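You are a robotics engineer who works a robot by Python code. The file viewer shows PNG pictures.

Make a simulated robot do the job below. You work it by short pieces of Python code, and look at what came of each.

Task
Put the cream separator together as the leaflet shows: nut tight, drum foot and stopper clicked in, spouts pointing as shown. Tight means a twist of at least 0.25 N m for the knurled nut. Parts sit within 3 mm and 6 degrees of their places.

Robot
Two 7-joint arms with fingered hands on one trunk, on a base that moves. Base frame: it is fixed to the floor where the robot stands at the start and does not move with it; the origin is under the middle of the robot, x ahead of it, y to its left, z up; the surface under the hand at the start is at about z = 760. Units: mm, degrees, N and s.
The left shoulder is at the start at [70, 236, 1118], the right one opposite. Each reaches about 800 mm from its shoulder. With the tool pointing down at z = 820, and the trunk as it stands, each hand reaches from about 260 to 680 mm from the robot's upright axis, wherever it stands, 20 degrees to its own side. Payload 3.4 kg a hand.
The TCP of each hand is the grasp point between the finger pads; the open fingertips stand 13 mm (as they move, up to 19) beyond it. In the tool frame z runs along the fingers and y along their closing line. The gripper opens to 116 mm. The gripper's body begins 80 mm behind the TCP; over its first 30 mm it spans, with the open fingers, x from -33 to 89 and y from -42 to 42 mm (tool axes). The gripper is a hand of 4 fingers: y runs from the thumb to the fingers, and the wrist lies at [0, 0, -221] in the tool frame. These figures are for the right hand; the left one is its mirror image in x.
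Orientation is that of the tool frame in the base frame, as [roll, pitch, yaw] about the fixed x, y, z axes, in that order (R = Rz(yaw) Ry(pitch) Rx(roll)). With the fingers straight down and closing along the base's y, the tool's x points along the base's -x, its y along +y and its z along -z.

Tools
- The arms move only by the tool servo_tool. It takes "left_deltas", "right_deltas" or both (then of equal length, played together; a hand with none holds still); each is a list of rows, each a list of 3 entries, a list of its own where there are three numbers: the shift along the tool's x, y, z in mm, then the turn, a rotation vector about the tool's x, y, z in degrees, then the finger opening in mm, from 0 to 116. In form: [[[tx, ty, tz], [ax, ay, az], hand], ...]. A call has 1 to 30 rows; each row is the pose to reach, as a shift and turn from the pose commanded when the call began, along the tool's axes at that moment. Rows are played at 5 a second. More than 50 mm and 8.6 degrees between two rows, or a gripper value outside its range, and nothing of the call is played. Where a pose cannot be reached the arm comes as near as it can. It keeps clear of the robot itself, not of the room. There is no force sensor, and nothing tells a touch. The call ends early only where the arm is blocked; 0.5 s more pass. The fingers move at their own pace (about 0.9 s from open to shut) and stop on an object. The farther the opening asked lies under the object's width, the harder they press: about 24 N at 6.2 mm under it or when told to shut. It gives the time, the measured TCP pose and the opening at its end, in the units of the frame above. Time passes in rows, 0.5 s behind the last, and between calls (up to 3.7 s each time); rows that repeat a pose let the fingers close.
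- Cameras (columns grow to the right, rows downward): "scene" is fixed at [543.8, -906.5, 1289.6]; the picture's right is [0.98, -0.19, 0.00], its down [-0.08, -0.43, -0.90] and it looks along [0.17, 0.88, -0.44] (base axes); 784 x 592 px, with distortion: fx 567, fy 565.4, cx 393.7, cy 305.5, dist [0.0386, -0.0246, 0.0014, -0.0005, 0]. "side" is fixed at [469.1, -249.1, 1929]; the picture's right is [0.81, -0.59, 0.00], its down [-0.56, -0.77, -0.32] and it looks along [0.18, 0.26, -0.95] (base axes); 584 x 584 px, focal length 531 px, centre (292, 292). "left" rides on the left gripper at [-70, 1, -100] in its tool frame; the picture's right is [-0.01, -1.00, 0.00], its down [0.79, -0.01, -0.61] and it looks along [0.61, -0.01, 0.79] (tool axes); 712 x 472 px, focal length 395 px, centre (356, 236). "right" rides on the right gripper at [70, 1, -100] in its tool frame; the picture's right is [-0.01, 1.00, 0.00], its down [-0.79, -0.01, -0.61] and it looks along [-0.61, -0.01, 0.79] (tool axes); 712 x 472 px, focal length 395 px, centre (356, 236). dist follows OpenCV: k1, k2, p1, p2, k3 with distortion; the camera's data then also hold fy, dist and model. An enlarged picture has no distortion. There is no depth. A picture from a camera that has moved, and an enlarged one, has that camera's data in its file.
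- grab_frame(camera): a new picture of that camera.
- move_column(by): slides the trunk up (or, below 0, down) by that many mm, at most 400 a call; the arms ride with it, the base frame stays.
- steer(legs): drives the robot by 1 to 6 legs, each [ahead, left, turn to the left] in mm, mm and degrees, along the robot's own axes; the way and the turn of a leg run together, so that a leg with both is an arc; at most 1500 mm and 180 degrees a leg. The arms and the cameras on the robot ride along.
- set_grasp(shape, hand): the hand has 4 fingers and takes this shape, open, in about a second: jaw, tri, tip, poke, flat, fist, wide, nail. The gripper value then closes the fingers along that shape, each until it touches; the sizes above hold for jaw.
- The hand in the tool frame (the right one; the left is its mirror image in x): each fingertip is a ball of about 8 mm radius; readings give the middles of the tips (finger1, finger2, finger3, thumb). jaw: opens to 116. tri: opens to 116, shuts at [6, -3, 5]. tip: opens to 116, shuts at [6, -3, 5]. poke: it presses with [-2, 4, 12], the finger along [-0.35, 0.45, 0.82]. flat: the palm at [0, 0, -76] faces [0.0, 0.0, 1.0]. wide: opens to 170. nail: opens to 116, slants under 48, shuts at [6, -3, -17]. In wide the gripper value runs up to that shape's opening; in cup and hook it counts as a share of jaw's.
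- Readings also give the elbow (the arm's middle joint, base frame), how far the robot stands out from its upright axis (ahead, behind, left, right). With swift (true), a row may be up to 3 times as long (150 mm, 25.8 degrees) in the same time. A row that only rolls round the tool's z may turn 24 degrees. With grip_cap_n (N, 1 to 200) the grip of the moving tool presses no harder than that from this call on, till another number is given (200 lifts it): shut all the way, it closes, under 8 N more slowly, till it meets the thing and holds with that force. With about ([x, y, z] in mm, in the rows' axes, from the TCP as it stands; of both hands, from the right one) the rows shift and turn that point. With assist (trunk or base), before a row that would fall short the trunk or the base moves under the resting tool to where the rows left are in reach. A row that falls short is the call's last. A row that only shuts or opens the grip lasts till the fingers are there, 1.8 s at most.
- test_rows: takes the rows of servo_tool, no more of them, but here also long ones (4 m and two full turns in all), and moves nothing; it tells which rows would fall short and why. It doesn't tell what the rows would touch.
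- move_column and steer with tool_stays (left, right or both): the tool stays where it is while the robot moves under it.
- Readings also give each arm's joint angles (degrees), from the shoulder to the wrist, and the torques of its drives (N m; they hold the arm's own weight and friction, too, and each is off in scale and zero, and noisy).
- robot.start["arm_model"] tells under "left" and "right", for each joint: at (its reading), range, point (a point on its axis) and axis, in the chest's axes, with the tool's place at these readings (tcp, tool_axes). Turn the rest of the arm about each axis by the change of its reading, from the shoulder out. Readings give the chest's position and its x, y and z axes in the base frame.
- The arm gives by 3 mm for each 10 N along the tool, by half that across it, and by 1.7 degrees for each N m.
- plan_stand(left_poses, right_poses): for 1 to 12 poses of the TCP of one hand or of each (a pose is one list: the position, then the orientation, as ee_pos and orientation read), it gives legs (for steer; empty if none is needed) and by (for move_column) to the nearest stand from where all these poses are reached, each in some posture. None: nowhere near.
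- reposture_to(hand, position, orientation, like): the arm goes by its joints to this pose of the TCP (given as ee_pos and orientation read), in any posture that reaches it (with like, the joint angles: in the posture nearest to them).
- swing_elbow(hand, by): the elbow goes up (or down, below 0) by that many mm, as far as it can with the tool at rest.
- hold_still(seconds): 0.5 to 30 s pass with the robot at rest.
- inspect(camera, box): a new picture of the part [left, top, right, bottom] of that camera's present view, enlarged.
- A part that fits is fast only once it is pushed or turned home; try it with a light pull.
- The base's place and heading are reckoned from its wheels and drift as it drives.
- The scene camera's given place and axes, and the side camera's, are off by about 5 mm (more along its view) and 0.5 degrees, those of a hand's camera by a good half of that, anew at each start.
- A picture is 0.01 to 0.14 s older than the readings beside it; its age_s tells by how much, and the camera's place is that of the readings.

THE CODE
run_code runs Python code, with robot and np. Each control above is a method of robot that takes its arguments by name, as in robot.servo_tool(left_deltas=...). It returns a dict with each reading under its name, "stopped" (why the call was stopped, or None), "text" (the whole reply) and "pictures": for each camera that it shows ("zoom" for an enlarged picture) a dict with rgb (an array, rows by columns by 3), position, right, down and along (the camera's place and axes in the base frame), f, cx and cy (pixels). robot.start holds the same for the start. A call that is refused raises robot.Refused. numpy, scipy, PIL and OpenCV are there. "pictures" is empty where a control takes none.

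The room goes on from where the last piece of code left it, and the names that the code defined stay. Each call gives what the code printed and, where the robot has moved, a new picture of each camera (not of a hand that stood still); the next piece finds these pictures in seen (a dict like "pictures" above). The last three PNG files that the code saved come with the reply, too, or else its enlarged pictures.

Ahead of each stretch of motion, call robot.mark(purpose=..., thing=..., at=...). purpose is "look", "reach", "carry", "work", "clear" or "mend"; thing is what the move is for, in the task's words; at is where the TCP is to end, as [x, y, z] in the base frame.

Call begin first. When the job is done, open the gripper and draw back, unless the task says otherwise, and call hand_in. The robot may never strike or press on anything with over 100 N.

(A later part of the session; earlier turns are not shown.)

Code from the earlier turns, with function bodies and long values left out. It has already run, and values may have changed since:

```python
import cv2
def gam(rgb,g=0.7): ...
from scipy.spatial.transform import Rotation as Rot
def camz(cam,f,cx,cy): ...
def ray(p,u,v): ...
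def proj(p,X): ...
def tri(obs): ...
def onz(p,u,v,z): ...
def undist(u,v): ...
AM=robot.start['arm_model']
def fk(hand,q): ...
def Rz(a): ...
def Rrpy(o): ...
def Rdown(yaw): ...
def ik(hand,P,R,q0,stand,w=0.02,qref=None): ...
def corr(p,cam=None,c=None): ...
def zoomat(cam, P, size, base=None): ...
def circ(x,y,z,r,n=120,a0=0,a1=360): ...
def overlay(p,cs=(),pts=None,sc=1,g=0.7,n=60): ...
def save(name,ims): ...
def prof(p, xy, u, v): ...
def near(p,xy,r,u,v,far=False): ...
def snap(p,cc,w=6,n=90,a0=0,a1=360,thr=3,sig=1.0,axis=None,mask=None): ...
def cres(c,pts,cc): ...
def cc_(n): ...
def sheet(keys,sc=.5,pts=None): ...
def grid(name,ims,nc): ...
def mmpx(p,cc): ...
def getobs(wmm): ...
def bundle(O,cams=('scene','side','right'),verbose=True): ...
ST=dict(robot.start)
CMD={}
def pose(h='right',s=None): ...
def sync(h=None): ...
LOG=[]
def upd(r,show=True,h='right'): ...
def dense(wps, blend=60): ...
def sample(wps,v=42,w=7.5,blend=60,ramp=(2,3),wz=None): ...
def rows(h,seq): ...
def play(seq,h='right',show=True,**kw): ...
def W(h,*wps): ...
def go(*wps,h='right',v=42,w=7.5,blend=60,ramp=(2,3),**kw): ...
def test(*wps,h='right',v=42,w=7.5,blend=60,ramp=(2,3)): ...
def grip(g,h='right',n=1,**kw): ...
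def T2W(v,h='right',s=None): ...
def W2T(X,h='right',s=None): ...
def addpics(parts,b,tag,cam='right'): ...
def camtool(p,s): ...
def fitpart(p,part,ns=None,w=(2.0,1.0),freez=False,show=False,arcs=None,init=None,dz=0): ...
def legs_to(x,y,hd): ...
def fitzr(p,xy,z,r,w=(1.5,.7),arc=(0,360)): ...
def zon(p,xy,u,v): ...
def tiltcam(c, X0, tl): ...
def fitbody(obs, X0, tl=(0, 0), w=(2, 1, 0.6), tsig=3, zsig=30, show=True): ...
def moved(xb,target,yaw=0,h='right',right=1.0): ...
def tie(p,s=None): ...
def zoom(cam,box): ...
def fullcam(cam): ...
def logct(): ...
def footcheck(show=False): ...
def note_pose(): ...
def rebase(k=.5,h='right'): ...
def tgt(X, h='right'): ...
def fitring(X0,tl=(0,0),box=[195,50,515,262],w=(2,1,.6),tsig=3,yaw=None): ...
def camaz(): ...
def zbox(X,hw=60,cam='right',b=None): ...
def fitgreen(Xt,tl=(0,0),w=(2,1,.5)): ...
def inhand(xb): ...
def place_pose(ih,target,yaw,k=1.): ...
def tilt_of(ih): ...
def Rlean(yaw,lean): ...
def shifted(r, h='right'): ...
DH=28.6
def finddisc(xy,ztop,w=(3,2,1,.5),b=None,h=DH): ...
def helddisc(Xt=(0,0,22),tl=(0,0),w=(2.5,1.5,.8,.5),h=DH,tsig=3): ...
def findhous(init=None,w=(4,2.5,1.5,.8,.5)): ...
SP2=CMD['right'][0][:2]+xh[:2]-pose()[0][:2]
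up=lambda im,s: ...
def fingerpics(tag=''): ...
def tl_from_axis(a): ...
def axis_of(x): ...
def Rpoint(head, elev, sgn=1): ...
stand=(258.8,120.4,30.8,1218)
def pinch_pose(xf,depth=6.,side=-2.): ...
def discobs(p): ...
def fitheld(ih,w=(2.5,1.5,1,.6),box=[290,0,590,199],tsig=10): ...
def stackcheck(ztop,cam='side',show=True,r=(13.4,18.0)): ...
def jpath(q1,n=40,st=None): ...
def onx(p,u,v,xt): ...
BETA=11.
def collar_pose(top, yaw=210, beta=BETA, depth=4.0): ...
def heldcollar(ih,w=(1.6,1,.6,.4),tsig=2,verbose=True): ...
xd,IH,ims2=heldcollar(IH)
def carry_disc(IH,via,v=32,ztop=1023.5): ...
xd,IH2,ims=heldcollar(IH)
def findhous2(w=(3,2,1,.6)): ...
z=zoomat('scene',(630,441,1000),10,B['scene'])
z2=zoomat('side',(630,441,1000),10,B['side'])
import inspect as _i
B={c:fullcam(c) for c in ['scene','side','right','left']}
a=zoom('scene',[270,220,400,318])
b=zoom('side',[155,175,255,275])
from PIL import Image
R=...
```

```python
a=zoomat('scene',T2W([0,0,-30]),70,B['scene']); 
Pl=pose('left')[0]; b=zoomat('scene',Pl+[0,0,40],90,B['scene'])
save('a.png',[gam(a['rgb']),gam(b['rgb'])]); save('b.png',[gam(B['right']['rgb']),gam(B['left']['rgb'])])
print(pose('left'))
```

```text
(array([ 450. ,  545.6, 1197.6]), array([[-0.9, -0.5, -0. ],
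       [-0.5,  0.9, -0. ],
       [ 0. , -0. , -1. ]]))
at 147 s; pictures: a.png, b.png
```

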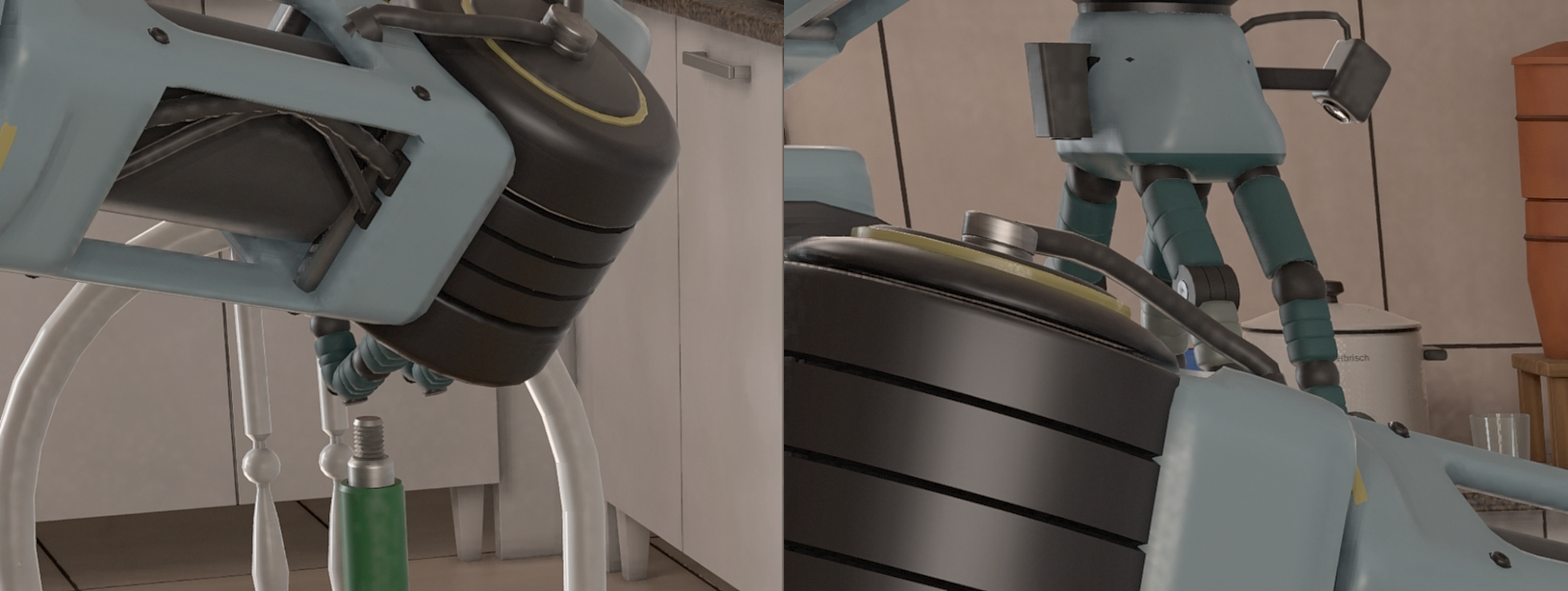

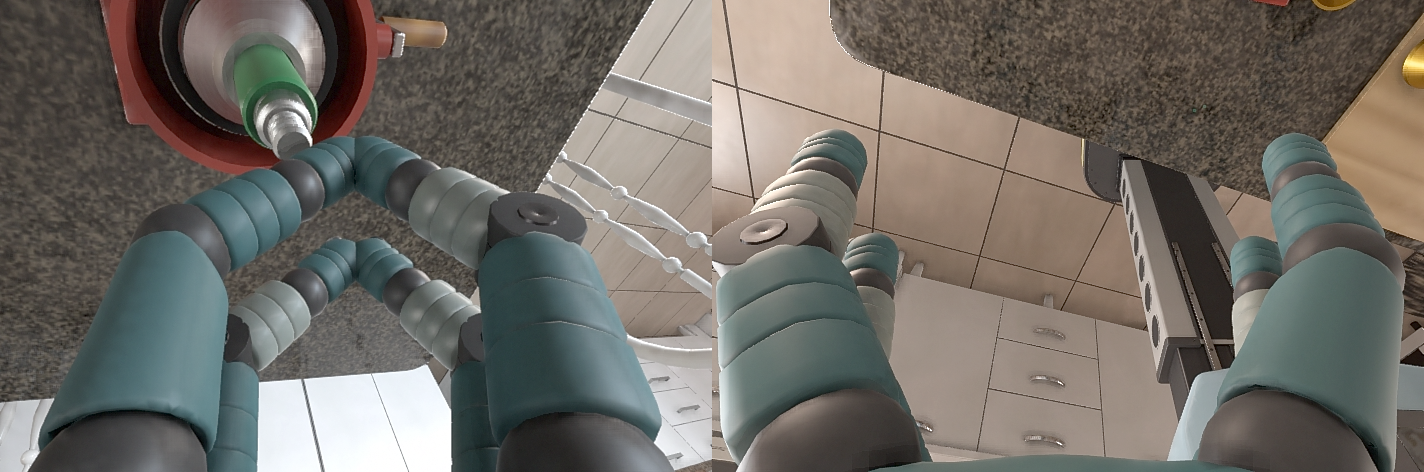

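```python
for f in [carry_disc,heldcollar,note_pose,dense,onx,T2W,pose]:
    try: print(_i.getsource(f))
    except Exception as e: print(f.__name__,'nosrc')
print(BETA)
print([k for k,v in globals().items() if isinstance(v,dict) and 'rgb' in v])
for L in LOG[-22:]: print(L['time_s'],L['right_joint angles'],L['right_elbow'],L['chest position'],L['right_joint torques'])
for L in LOG[:14]:
    print(L['time_s'],L['right_ee_pos'],L['right_grip_width'],np.array(L['right_fingertips']).ravel())
```

```text
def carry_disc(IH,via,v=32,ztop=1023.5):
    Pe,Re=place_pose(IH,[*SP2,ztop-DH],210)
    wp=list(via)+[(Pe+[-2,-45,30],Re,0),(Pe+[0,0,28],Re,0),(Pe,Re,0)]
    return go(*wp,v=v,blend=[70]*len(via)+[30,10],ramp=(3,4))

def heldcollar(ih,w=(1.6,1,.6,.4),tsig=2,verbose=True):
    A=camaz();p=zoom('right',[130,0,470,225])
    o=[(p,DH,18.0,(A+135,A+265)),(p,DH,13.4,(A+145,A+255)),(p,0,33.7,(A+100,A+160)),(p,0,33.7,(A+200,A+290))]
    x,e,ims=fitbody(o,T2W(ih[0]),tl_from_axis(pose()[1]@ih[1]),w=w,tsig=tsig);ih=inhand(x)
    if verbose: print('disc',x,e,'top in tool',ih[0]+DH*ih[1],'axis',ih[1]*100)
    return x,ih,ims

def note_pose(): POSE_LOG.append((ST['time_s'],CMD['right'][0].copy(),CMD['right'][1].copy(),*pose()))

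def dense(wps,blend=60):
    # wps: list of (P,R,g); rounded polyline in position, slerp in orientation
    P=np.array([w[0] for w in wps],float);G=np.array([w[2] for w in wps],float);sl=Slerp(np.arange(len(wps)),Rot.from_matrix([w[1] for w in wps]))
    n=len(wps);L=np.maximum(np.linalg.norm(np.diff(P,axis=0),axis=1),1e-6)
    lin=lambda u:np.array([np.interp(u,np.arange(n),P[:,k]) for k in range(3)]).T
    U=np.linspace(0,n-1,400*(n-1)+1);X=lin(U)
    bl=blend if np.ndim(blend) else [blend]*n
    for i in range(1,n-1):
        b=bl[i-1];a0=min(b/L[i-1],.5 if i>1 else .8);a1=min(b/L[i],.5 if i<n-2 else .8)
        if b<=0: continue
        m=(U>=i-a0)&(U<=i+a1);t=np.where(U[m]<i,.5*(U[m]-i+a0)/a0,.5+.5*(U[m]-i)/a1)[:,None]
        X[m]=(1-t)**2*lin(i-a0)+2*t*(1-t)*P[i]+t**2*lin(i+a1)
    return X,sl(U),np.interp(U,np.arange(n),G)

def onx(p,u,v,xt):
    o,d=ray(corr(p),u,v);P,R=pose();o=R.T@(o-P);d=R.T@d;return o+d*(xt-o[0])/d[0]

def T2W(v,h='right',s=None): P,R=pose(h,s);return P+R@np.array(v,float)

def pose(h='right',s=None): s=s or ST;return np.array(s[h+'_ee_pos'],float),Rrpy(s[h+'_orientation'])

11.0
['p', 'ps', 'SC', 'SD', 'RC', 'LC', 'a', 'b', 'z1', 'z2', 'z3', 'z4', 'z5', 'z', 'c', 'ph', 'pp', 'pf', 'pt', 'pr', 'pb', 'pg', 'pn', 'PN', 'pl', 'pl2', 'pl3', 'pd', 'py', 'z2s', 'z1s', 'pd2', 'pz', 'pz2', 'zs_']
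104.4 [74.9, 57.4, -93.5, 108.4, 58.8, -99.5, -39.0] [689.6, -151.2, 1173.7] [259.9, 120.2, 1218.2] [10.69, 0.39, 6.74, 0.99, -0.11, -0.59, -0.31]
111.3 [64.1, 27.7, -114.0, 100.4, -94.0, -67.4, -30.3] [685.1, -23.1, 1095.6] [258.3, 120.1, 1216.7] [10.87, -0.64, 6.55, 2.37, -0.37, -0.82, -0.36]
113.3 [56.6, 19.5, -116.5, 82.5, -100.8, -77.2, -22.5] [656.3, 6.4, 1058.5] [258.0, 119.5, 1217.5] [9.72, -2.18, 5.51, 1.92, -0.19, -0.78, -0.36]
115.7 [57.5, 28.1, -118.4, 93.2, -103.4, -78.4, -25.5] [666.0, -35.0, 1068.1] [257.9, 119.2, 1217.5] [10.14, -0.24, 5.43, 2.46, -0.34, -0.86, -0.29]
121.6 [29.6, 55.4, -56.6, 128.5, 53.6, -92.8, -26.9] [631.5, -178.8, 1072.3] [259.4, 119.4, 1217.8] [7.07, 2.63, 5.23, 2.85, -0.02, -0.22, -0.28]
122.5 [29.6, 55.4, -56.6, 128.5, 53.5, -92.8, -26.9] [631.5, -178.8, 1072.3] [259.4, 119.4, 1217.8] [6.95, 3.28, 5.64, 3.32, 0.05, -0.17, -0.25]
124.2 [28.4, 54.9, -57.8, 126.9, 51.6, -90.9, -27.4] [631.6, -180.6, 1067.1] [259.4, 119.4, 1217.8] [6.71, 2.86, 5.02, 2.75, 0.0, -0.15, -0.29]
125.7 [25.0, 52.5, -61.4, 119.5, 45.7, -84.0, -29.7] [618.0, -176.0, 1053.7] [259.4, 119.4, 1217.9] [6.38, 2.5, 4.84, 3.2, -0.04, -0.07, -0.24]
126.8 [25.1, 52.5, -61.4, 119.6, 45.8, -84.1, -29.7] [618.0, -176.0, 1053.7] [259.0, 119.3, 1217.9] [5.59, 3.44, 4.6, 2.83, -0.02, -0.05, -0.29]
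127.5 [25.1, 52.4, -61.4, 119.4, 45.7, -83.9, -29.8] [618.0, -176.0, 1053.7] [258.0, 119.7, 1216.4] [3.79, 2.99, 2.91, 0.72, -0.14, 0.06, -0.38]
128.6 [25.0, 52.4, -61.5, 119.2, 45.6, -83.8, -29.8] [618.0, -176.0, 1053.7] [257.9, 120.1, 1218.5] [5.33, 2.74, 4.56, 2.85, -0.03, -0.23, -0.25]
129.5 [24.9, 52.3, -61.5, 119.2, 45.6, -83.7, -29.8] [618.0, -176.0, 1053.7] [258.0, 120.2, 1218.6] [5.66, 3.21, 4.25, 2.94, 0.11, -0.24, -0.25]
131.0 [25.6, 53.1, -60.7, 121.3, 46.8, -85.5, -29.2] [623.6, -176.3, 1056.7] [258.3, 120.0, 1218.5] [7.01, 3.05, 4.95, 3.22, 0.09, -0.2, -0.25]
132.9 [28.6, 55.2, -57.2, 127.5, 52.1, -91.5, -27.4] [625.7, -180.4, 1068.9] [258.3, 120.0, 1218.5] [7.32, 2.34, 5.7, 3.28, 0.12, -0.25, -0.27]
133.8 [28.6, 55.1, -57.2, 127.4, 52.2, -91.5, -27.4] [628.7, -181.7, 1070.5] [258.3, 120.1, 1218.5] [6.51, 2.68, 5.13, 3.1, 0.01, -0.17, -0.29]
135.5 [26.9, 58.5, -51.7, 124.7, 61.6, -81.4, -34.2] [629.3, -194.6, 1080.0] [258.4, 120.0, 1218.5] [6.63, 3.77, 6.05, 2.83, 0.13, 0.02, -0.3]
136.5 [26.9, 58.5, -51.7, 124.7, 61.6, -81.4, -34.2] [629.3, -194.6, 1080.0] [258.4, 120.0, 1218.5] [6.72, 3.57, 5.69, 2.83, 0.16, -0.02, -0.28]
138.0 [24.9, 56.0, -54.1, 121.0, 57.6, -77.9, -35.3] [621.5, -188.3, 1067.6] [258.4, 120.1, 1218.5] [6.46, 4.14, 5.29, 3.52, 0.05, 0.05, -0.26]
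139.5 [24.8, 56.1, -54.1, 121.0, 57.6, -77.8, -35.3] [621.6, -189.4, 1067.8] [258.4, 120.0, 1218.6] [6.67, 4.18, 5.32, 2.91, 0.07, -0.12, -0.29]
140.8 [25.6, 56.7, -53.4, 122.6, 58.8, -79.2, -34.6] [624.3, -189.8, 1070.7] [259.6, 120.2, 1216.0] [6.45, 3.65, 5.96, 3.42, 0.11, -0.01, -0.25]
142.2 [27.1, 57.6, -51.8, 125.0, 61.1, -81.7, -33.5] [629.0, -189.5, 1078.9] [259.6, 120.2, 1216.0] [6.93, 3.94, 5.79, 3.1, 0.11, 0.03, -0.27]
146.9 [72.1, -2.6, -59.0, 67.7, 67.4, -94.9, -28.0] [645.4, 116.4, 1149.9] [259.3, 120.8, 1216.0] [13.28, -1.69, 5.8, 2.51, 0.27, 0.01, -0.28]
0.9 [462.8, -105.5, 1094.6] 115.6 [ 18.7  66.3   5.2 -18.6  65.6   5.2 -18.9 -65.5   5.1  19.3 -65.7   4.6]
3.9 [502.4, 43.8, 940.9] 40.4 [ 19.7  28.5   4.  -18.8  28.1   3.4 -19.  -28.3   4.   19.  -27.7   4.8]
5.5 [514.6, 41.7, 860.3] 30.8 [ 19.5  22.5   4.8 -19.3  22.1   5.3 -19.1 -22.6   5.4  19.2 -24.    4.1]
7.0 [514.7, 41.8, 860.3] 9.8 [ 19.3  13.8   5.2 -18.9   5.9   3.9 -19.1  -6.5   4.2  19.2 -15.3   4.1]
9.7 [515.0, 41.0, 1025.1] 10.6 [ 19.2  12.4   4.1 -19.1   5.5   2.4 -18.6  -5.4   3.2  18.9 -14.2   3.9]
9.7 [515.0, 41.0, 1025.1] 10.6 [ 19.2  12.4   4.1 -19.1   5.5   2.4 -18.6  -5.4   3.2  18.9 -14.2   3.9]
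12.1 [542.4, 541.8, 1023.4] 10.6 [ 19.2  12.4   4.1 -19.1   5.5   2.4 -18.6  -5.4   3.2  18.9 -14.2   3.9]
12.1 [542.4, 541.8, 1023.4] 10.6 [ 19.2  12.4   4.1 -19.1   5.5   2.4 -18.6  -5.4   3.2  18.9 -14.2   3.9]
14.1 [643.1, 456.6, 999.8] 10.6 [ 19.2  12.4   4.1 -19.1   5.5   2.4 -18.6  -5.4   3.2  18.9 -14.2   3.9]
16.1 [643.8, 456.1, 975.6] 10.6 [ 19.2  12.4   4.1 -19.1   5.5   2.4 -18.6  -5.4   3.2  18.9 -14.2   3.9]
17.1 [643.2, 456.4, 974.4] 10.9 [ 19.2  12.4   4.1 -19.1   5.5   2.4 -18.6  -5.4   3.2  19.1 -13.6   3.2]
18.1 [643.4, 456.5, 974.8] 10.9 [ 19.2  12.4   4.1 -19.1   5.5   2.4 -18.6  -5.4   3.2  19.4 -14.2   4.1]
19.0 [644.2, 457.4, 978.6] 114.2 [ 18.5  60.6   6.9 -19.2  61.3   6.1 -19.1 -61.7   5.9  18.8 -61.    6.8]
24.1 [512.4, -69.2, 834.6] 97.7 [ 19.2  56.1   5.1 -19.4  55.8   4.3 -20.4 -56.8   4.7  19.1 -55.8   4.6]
at 147 s; pictures: none, as the robot has not moved
```

```python
p=zoom('right',[130,100,600,412]);q=zoom('right',[260,110,460,243])
im=gam(p['rgb']).copy();im2=gam(q['rgb']).copy()
for pic,I,st in((p,im,10),(q,im2,5)):
    c=corr(pic)
    for y in range(-60,61,st):
        for z in range(-70,21,st):
            u,v=proj(c,T2W([19,y,z]))
            if 0<=u<712 and 0<=v<472: cv2.circle(I,(int(u),int(v)),3 if (y==0 or z==0) else 1,(255,255,0) if (y==0 or z==0) else (255,0,0),-1)
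save('a.png',up(im,1.5));save('b.png',up(im2,1.5))
```

```text
at 147 s; pictures: a.png, b.png
```

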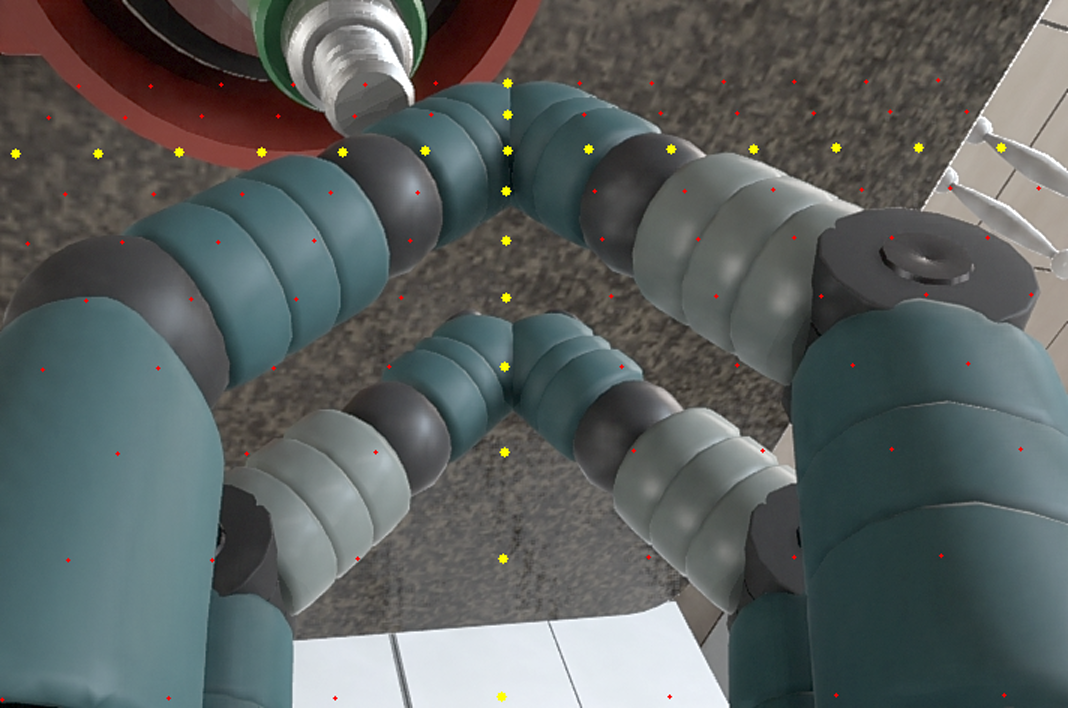

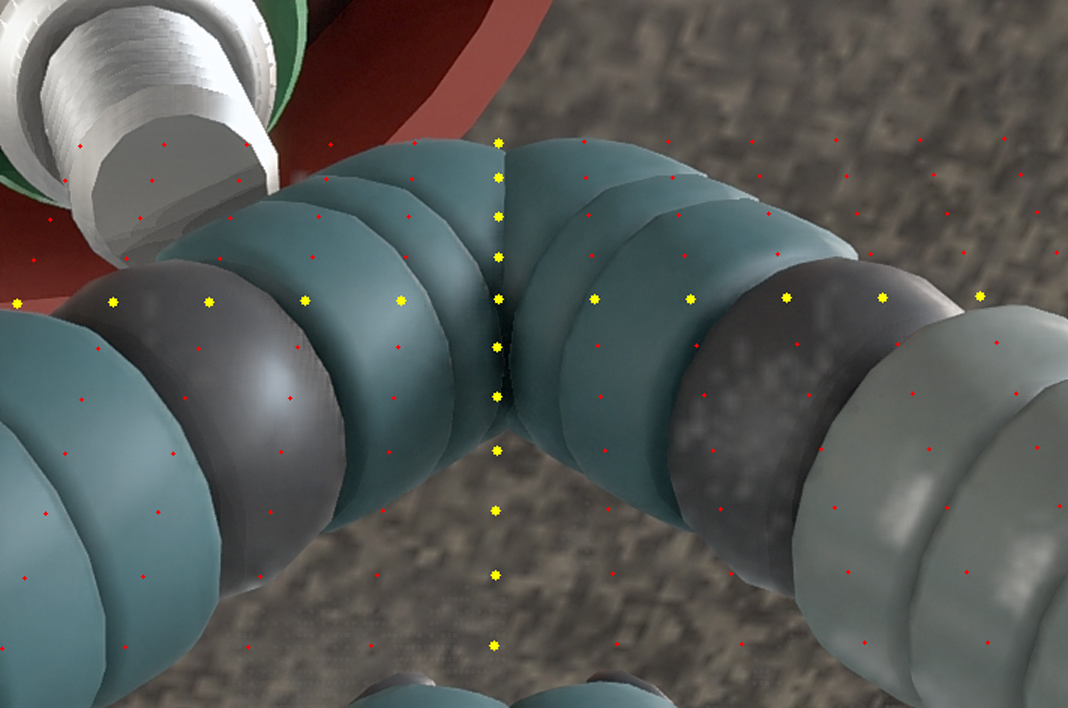

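```python
np.set_printoptions(precision=2,suppress=True,linewidth=200)
X0=onz(corr(zoom('side',[155,175,255,275])),316,287,790.6);print(X0)
a=zoomat('scene',X0,45,B['scene']);b=zoomat('side',X0,55,B['side'])
x,e,ims=fitbody([(a,0,33.7),(a,0,30.4),(b,0,33.7),(b,0,30.4)],X0,w=(5,3,1.5,.8),tsig=3);print(x,e)
save('a.png',ims)
# stacks and housing unchanged?
for nm,P0 in(('gold',[636,120,807.3]),('sil',[882,-178,814.3])):
    a=zoomat('scene',P0,45,B['scene']);b=zoomat('side',P0,55,B['side'])
    x2,e,ims2=fitbody([(a,0,18),(a,0,13.4)]+([(b,0,18),(b,0,13.4)] if nm=='sil' else []),P0,w=(3,1.5,.8),tsig=.1,zsig=.5);print(nm,x2,e);save(nm+'.png',ims2)
G1X=x
```

```text
[631.87 306.76 790.6 ]
[631.64 307.55 789.88  -0.37  -1.08] 0.98
gold [638.92 123.35 807.3    0.    -0.  ] 0.07
sil [ 881.16 -180.1   815.12    0.     -0.  ] 0.09
at 147 s; pictures: a.png, gold.png, sil.png
```

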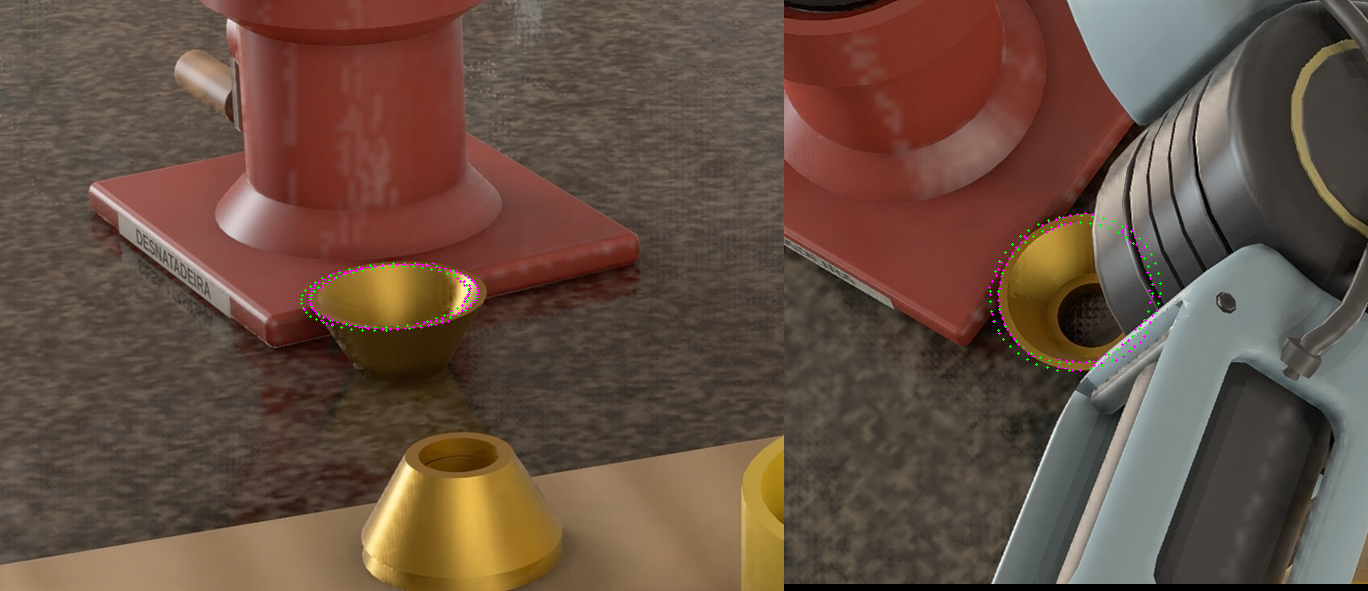

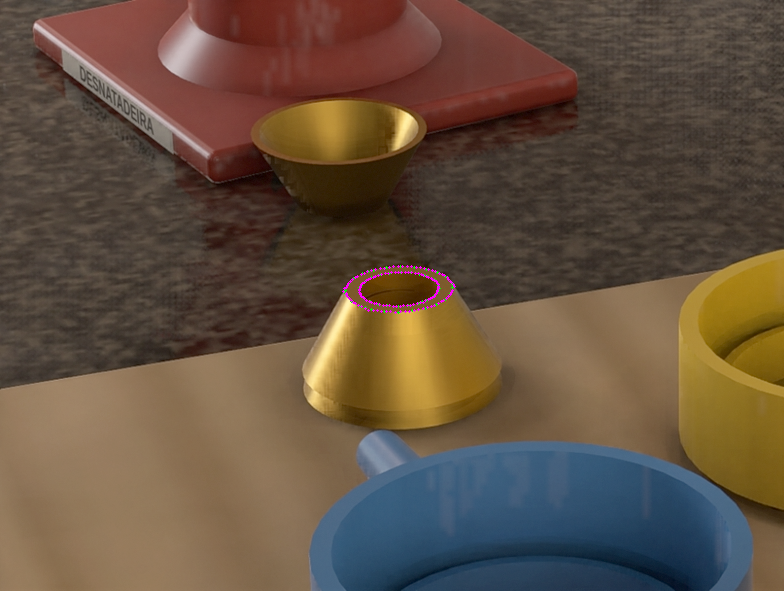

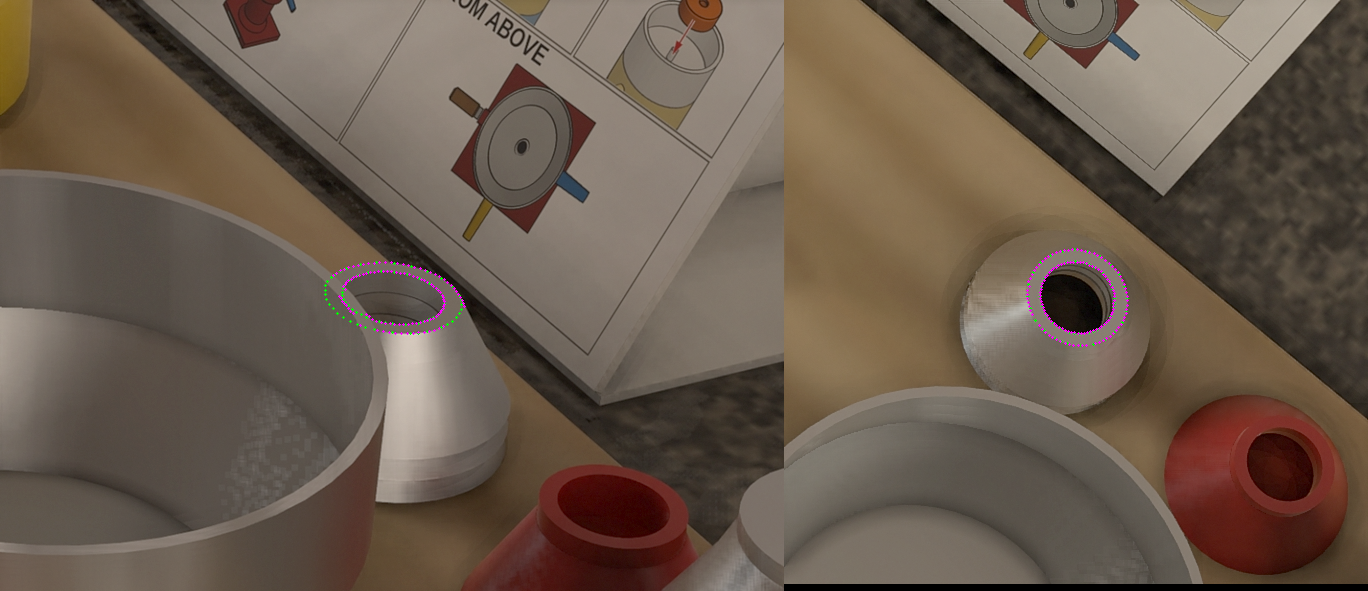

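```python
a=zoomat('scene',X0,45,B['scene']);b=zoomat('side',X0,55,B['side'])
x,e,ims=fitbody([(a,0,33.7),(a,0,30.4),(b,0,33.7),(b,0,30.4)],[634.6,307.2,790.2],w=(1.5,1,.8),tsig=1);print(x,e);G1X=x
save('a.png',ims)
G1=x[:3]+[-0.5,4.8,0]
def wall_pose(rim,az,depth=7.,side=-2.):
    e=np.array([np.cos(np.radians(az)),np.sin(np.radians(az)),0]);z=np.array([0,0,1.])
    zt=-e*.482-z*.876;yt=-e*.876+z*.482;R=np.c_[np.cross(yt,zt),yt,zt];U,_,V=np.linalg.svd(R);R=U@V
    T=np.array(rim,float)+32.05*e+depth*zt
    return T+(side-19)*R[:,0]-4.5*R[:,2],R
qn=np.array(ST['right_joint angles'])
print(AM['right']['range'])
for az in (-120,-90,-60,-30):
    P,R=wall_pose(G1,az);q,er,el=ik('right',P,R,qn,stand);print(az,P,q,round(er,1),el)
q1=[64.1,27.7,-114.0,100.4,-94.0,-67.4,-30.3]
p_,R_,pts,_=fk('right',q1);print(Rz(stand[2])@p_+[stand[0],stand[1],stand[3]]);print(AM['right']['point'],AM['right']['tcp'])
```

```text
[634.6  304.94 791.53   0.31  -0.06] 0.22
[[-66.0, 170.0], [-23.0, 147.0], [-147.0, 147.0], [2.0, 144.0], [-164.0, 164.0], [-115.0, 115.0], [-172.0, 172.0]]
-120 [636.86 272.52 789.34] [ 11.55  32.35 -53.03 115.09  14.58 -69.42  30.03] 0.0 [ 559.45 -123.84  983.3 ]
-90 [655.1  278.89 789.34] [ 24.38  39.62 -57.55 107.29  44.28 -58.68  -5.84] 0.0 [ 609.96 -127.26 1018.71]
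-60 [667.7  293.52 789.34] [ 35.01  34.48 -59.58  91.28  68.44 -64.29 -48.43] 0.0 [ 635.02  -87.5  1030.62]
-30 [671.31 312.5  789.34] [ 43.67  21.27 -59.69  69.81  76.14 -79.3  -84.28] 0.0 [ 642.43  -15.18 1037.71]
[ 601.99  406.44 1057.92]
[[67.0, -170.0, 0.2], [67.0, -236.9, 0.1], [137.9, -275.0, 16.0], [313.5, -340.0, 65.2], [375.6, -275.0, 111.9], [455.8, -106.6, 200.3], [456.0, -106.6, 145.3]] [456.7, -106.5, -21.1]
at 147 s; pictures: a.png
```

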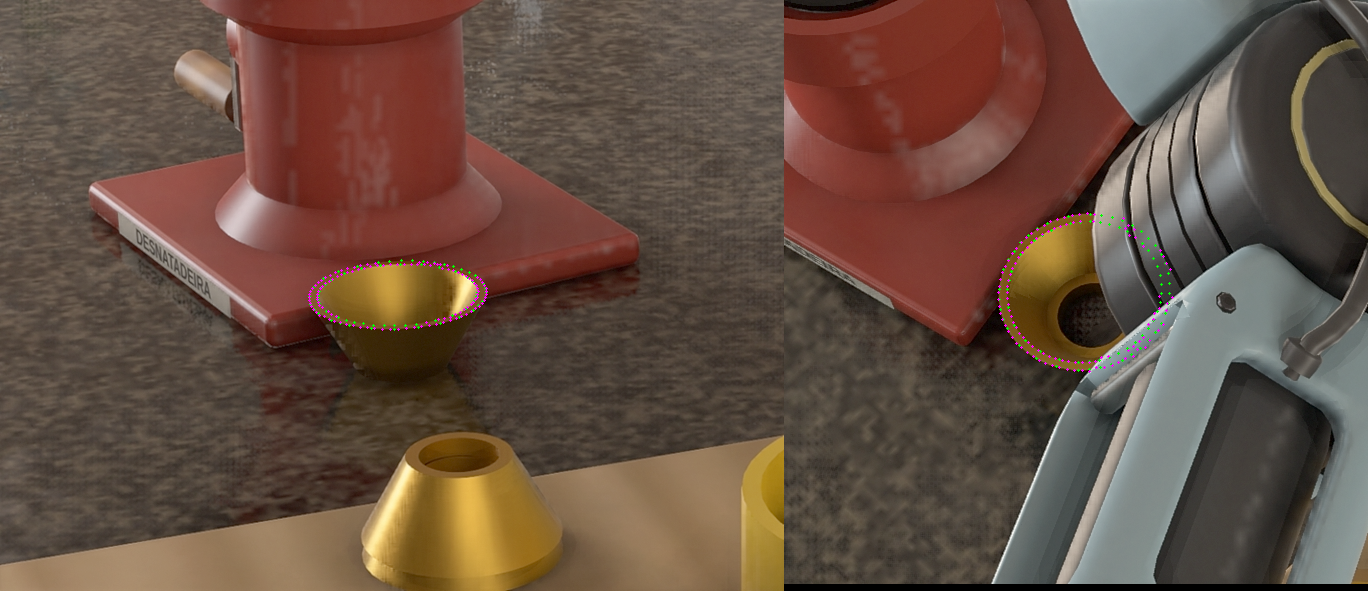

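```python
def handpts(g=0.):
    y=g/2+8;S=[]
    for sx in(19,-19):
        for sy in(1,-1):
            S+=[(sx,sy*y,5,9),(sx,sy*(y+11*(1-g/130)),-12,9),(sx,sy*(y*.55+33),-32,11),(sx,sy*(y*.25+34),-55,12)]
    for x in(-20,20):
        for yy in(-25,25):
            for z in(-90,-115,-140): S.append((x,yy,z,20))
    S+=[(75,0,-105,24),(0,0,-175,48),(0,0,-221,60)]
    return np.array(S,float)
OBS={'hous':(*SP2,62,910),'cone':(*SP2,36,935),'spin':(*SP2,14,1009),'gold':(642,126,34,807),'yel':(787,56,63,819),'blue':(657,-89,63,829),'bowl':(766,-241,85,856),'sil':(887,-173,34,815),'hood':(914,-360,42,869),'red':(911,-262,34,807),'cham':(609,-311,62,829),'stop':(599,-434,15,877)}
def clear(P,R,g=0,extra=None,skip=()):
    S=handpts(g)
    if extra is not None: S=np.vstack([S,extra])
    X=P+S[:,:3]@R.T;out={'table':(X[:,2]-S[:,3]-772).min()}
    for k,(x,y,r,z) in OBS.items():
        if k in skip: continue
        dr=np.hypot(X[:,0]-x,X[:,1]-y)-r;dz=X[:,2]-z
        out[k]=(np.where((dr>0)&(dz>0),np.hypot(dr,dz),np.maximum(dr,dz))-S[:,3]).min()
    return out
def pathclear(seq,extra=None,skip=()):
    best={}
    for i,s in enumerate(seq):
        for k,v in clear(s[0],s[1],s[2] if len(s)>2 else 0,extra,skip).items():
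            if k not in best or v<best[k][0]: best[k]=(round(float(v),1),i)
    return {k:v for k,v in best.items() if v[0]<40}
AZ=-100
Pg,Rg=wall_pose(G1,AZ);Pp=Pg-45*Rg[:,2]
wp=[(CMD['right'][0]+[0,0,22],None,0),([640,330,1000],None,6),(Pp-40*Rg[:,2]+[0,10,0],Rg,12),(Pp,Rg,12)]
from scipy.spatial.transform import Slerp
Rm=Slerp([0,1],Rot.from_matrix([CMD['right'][1],Rg]))(.5).as_matrix();wp[1]=([640,330,1000],Rm,6)
seq=sample(W('right',*wp),42,7.5,[15,70,35],(2,3));print(len(seq),pathclear(seq))
print(robot.test_rows(right_deltas=rows('right',seq))['text'])
```

```text
11 {'table': (36.6, 10), 'spin': (14.2, 1)}
every row is in reach
right fingertips at the last pose, as now bent (base frame): [[628.0, 262.0, 828.0], [665.0, 257.0, 828.0], [664.0, 249.0, 823.0], [627.0, 256.0, 825.0]]
at 147 s; pictures: scene, side
```

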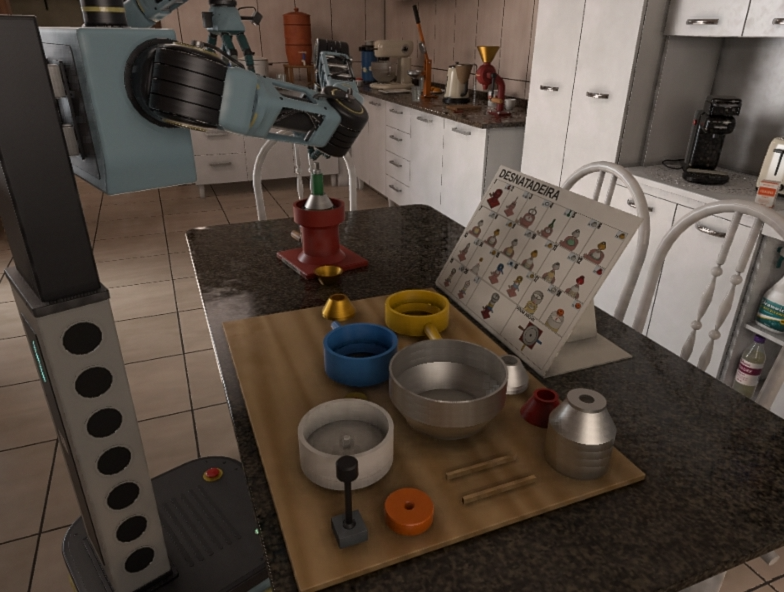

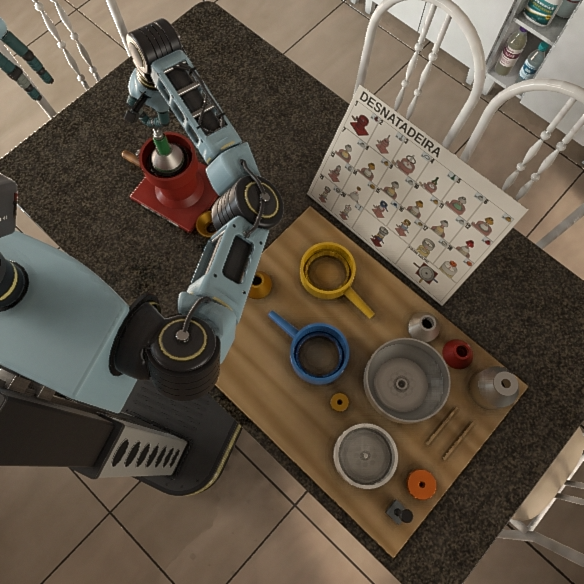

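```python
robot.mark(purpose='mend',thing='gold disc that fell on the table',at=Pg.round(1).tolist())
seq=sample(W('right',*wp),36,7.5,[15,70,35],(3,3))
r=play(seq)
b=fullcam('right');p=zbox(G1,hw=120,b=b)
x,e,ims=fitbody([(p,0,33.7),(p,0,30.4)],G1,w=(3,1.5,1,.6),tsig=.3);print(x,e);save('a.png',ims)
```

```text
t 150.7 stop None right [645.9 253.8 828.8] [151.2, -0.1, 170.0] w 10.7 | err [ 0.25 -0.55  0.04] [-0.   0.1  0. ]
  q [22.9, 46.3, -56.8, 121.1, 37.8, -63.7, 12.4] tq [7.29, 1.3, 5.32, 4.15, 0.05, 0.17, -0.26] elb [613.3, -156.9, 1032.6] chest [259.4, 120.8, 1217.9]
  tips [[19.1, 13.2, 5.3], [-18.9, 14.0, 5.4], [-19.3, -13.8, 5.3], [19.4, -13.1, 5.5]]
[634.33 309.41 790.74   0.    -0.01] 0.29
at 151 s; pictures: scene, right, side, a.png
```

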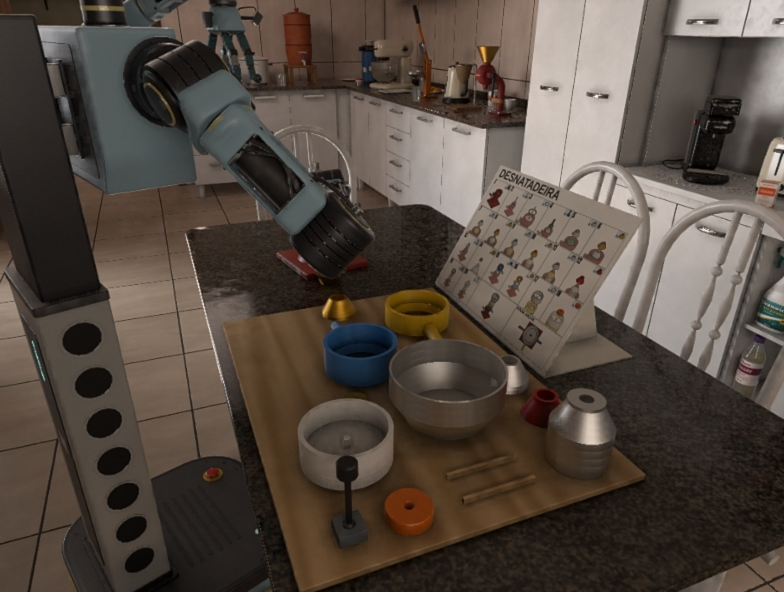

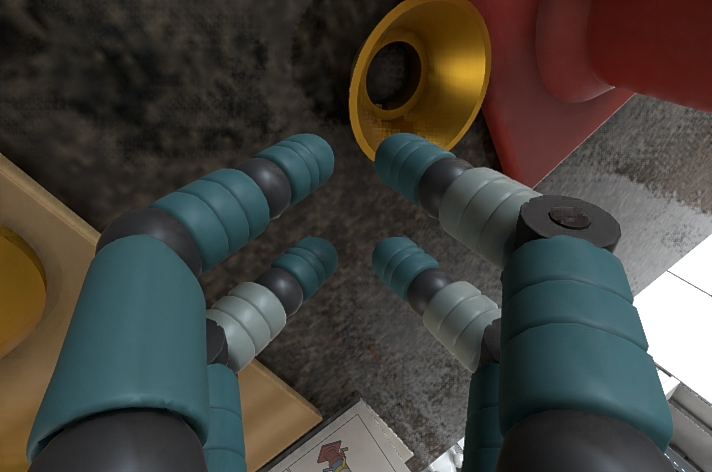

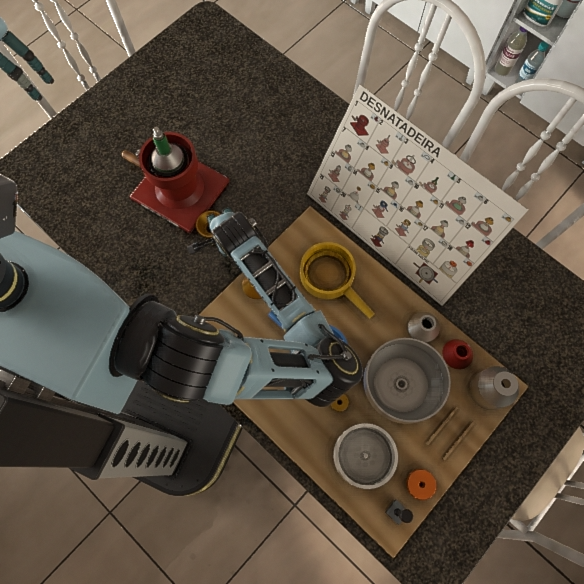

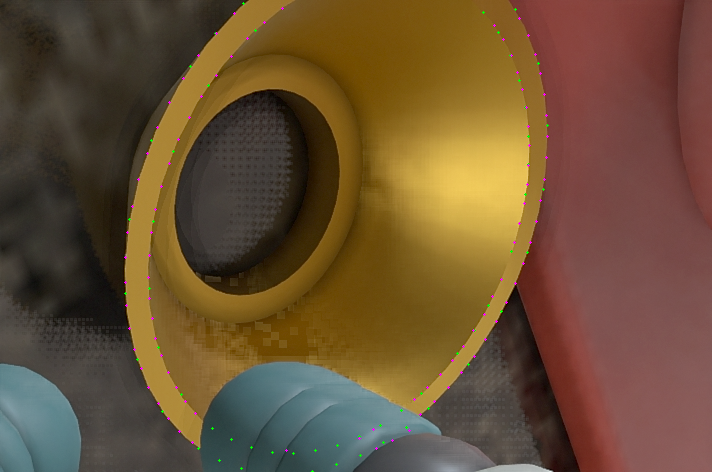

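```python
Pg,Rg=wall_pose(x[:3],AZ,depth=8.5,side=-2.3);Pg=tgt(Pg)
robot.mark(purpose='mend',thing='gold disc that fell on the table',at=Pg.round(1).tolist())
go((Pg,Rg,12),v=16,ramp=(1,2),show=False)
grip(0,n=4,grip_cap_n=15)
Pl=Pg+[0,-12,70]
go((Pg+[0,-1,14],Rg,0),(Pl,Rg,0),v=24,blend=10,ramp=(3,2))
Xd=x[:3]+(Pl-Pg)
p=zoom('right',[290,0,590,199])
xx,e,ims=fitbody([(p,0,33.7),(p,0,30.4),(p,-21.7,17.9),(p,-21.7,13.4)],Xd,w=(3,1.5,1,.6),tsig=10);print(xx,e);save('a.png',ims)
```

```text
t 153.4 stop None right [649.8 275.9 788.2] [151.2, -0.1, 170.0] w 0.6 | err [-0.02 -0.7   1.  ] [-0.   0.1  0. ]
  q [22.9, 39.9, -59.4, 111.0, 34.6, -59.4, 10.1] tq [7.5, 0.81, 5.27, 4.29, 0.01, 0.24, -0.28] elb [605.5, -132.1, 1015.4] chest [259.4, 120.9, 1217.9]
  tips [[19.1, 6.6, 3.7], [-19.2, 5.1, 2.6], [-19.0, -5.7, 3.0], [19.1, -5.9, 4.3]]
t 155.1 stop None right [650.3 263.4 856.7] [151.2, -0.1, 170.0] w 0.6 | err [ 0.48 -1.2  -0.5 ] [-0.   0.1  0. ]
  q [25.8, 44.9, -55.0, 122.7, 40.4, -68.5, 12.8] tq [8.15, 1.84, 5.59, 3.99, 0.03, 0.21, -0.26] elb [619.4, -146.7, 1035.2] chest [259.4, 120.8, 1217.9]
  tips [[19.1, 6.6, 3.7], [-19.2, 5.1, 2.6], [-18.6, -5.7, 4.2], [19.1, -5.9, 4.3]]
[634.71 298.15 857.62  -2.59  -0.27] 0.87
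at 155 s; pictures: scene, right, side, a.png
```

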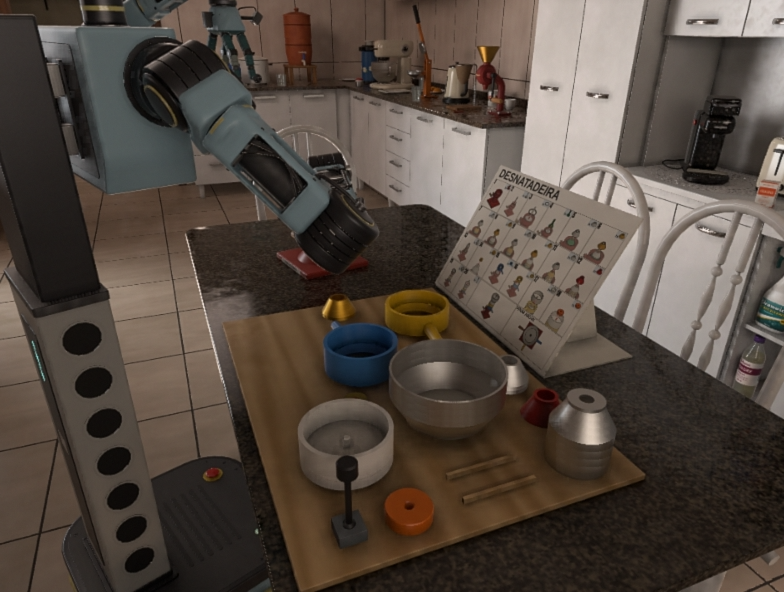

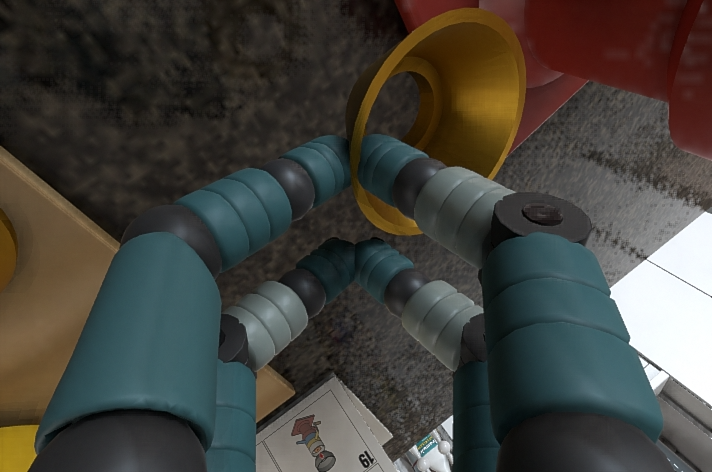

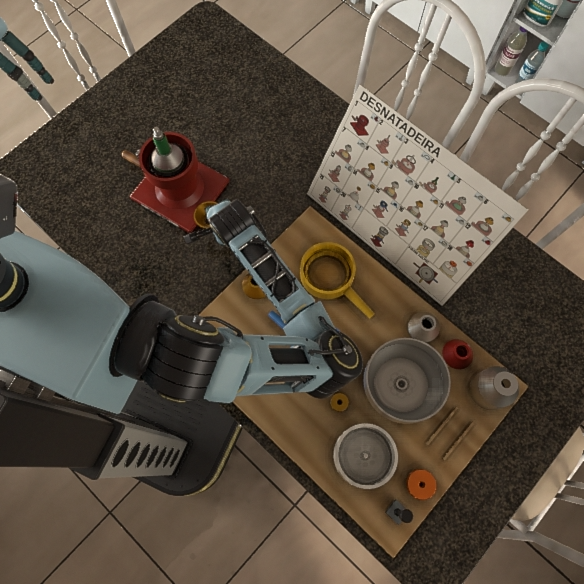

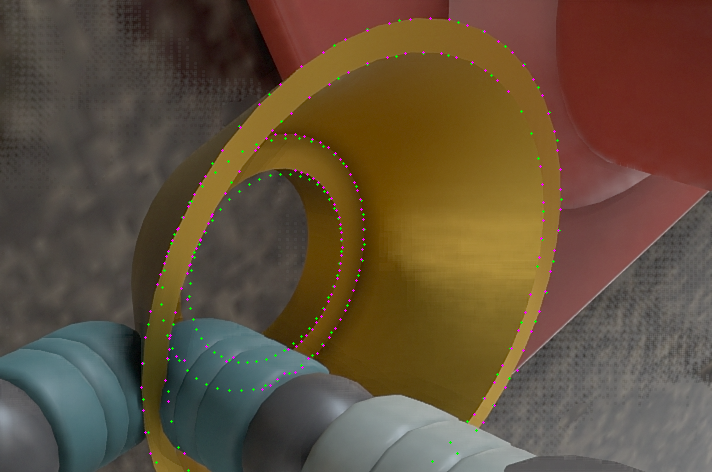

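```python
xx,e,ims=fitbody([(p,0,33.7),(p,0,30.4)],xx[:3],xx[3:],w=(1,.6,.4),tsig=10);print(xx,e)
t_,a_=inhand(xx);IH=(t_,-a_);print(IH)
def discsph(ih):
    a=ih[1];u=np.cross(a,[1,0,0.]);u/=np.linalg.norm(u);v=np.cross(a,u)
    return np.array([[*(ih[0]+h*a+r*(np.cos(t)*u+np.sin(t)*v)),2] for h,r in((0,32),(14,24),(28,16)) for t in np.linspace(0,6.28,17)[:-1]])
def thread_pose(ih,zhole,head=85,elev=36,dxy=(0,0)):
    R=Rpoint(head,elev);hole=ih[0]+25.1*ih[1]
    return np.array([SP2[0]+dxy[0],SP2[1]+dxy[1],zhole])-R@hole,R
Pt,Rt=thread_pose(IH,1058);print(Pt,Rt@IH[1])
qn=np.array(ST['right_joint angles']);q1_,er,el=ik('right',Pt,Rt,q1,stand);print(q1_,er,el)
# via pose: back from the housing, half rolled
def jp(qs,n=60):
    from scipy.interpolate import CubicSpline,PchipInterpolator
    qs=np.array(qs);s=np.r_[0,np.cumsum(np.linalg.norm(np.diff(qs,axis=0),axis=1))];f=PchipInterpolator(s/s[-1],qs);out=[]
    for t in np.linspace(0,1,n):
        p_,R_,_,_=fk('right',f(t));out.append((Rz(stand[2])@p_+[stand[0],stand[1],stand[3]],Rz(stand[2])@R_))
    return out
path=jp([qn,q1_],21)
for i,(P_,R_) in enumerate(path): print(i,P_,R_[:,2],{k:round(v) for k,v in clear(P_,R_,0,discsph(IH)).items() if v<60})
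```

```text
[634.3  297.2  858.74  -3.32  -0.2 ] 0.32
(array([21.63, 27.7 , 12.95]), array([-0.02, -0.53,  0.85]))
[ 604.24  412.35 1049.52] [0.02 0.37 0.93]
[  61.82   23.64 -113.86   93.38  -96.97  -71.95  -27.14] 0.0021339512148337934 [ 674.69   -7.08 1085.11]
0 [649.11 264.24 858.77] [ 0.09  0.48 -0.87] {'table': 58, 'hous': 53}
1 [666.5  268.67 853.68] [ 0.18  0.46 -0.87] {'table': 49, 'hous': 51}
2 [683.52 273.55 851.34] [ 0.28  0.45 -0.85] {'table': 42, 'hous': 50}
3 [699.89 279.03 851.79] [ 0.37  0.44 -0.82] {'table': 38, 'hous': 51}
4 [715.27 285.21 855.02] [ 0.46  0.44 -0.77] {'table': 38, 'hous': 53}
5 [729.3  292.16 860.97] [ 0.54  0.44 -0.72] {'table': 41, 'hous': 57}
6 [741.63 299.94 869.51] [ 0.61  0.45 -0.65] {'table': 48}
7 [751.86 308.52 880.45] [ 0.68  0.47 -0.57] {'table': 57}
8 [759.64 317.88 893.52] [ 0.73  0.49 -0.48] {}
9 [764.62 327.91 908.39] [ 0.77  0.51 -0.38] {}
10 [766.5  338.46 924.67] [ 0.8   0.54 -0.28] {}
11 [765.02 349.35 941.9 ] [ 0.8   0.57 -0.17] {'hous': 56}
12 [760.   360.31 959.58] [ 0.79  0.61 -0.06] {'hous': 52}
13 [751.34 371.08 977.15] [0.76 0.64 0.06] {'hous': 49, 'cone': 60}
14 [739.06 381.33 994.03] [0.71 0.68 0.16] {'hous': 47, 'cone': 54, 'spin': 57}
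15 [ 723.26  390.72 1009.65] [0.65 0.72 0.26] {'hous': 47, 'cone': 51, 'spin': 43}
16 [ 704.19  398.88 1023.41] [0.56 0.75 0.36] {'hous': 50, 'cone': 47, 'spin': 28}
17 [ 682.21  405.46 1034.75] [0.46 0.77 0.44] {'hous': 50, 'cone': 44, 'spin': 17}
18 [ 657.8   410.11 1043.16] [0.34 0.79 0.5 ] {'hous': 51, 'cone': 43, 'spin': 12}
19 [ 631.57  412.5  1048.2 ] [0.21 0.8  0.56] {'hous': 53, 'cone': 44, 'spin': 12}
20 [ 604.24  412.35 1049.53] [0.07 0.81 0.59] {'hous': 54, 'cone': 46, 'spin': 13}
at 155 s; pictures: none, as the robot has not moved
```

```python
path=jp([qn,q1_],21);d0=CMD['right'][0]-path[0][0];Pt,Rt=thread_pose(IH,1062)
d1=Pt-path[-1][0]
wp=[(P_+d0*(1-t)+d1*t+np.array([0,0,14*np.sin(np.pi*t)]),R_,0) for (P_,R_),t in zip(path[1:],np.linspace(0,1,21)[1:])];wp[-1]=(Pt,Rt,0)
seq=sample(W('right',*wp),36,7.5,0,(2,3));print(len(seq),pathclear(seq,discsph(IH)))
tr=robot.test_rows(right_deltas=rows('right',seq[:30]))['text'];print(tr)
if tr.startswith('every'):
    robot.mark(purpose='carry',thing='gold disc onto the spindle',at=thread_pose(IH,1000.5)[0].round(1).tolist())
    play(seq)
    xf,IH2,ims=fitheld(IH);save('a.png',ims)
```

```text
27 {'spin': (12.1, 22)}
every row is in reach
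right fingertips at the last pose, as now bent (base frame): [[624.0, 417.0, 1051.0], [586.0, 419.0, 1051.0], [585.0, 414.0, 1060.0], [623.0, 410.0, 1061.0]]
t 161.4 stop None right [ 604.7  411.5 1053.9] [-54.2, 0.0, -5.1] w 0.0 | err [ 0.46 -0.85  0.38] [-0.2   0.02 -0.1 ]
  q [59.3, 25.4, -109.6, 95.1, -99.5, -68.4, -27.7] tq [9.74, -0.73, 6.23, 2.18, -0.43, -0.87, -0.24] elb [670.6, -19.1, 1078.5] chest [259.8, 119.3, 1217.6]
  tips [[19.1, 6.6, 3.7], [-19.2, 5.1, 2.6], [-18.6, -5.7, 4.2], [19.1, -5.9, 4.3]]
held (array([22.4 , 26.84,  8.66]), array([-0.  , -0.54,  0.84])) 1.47
at 161 s; pictures: scene, right, side, a.png
```

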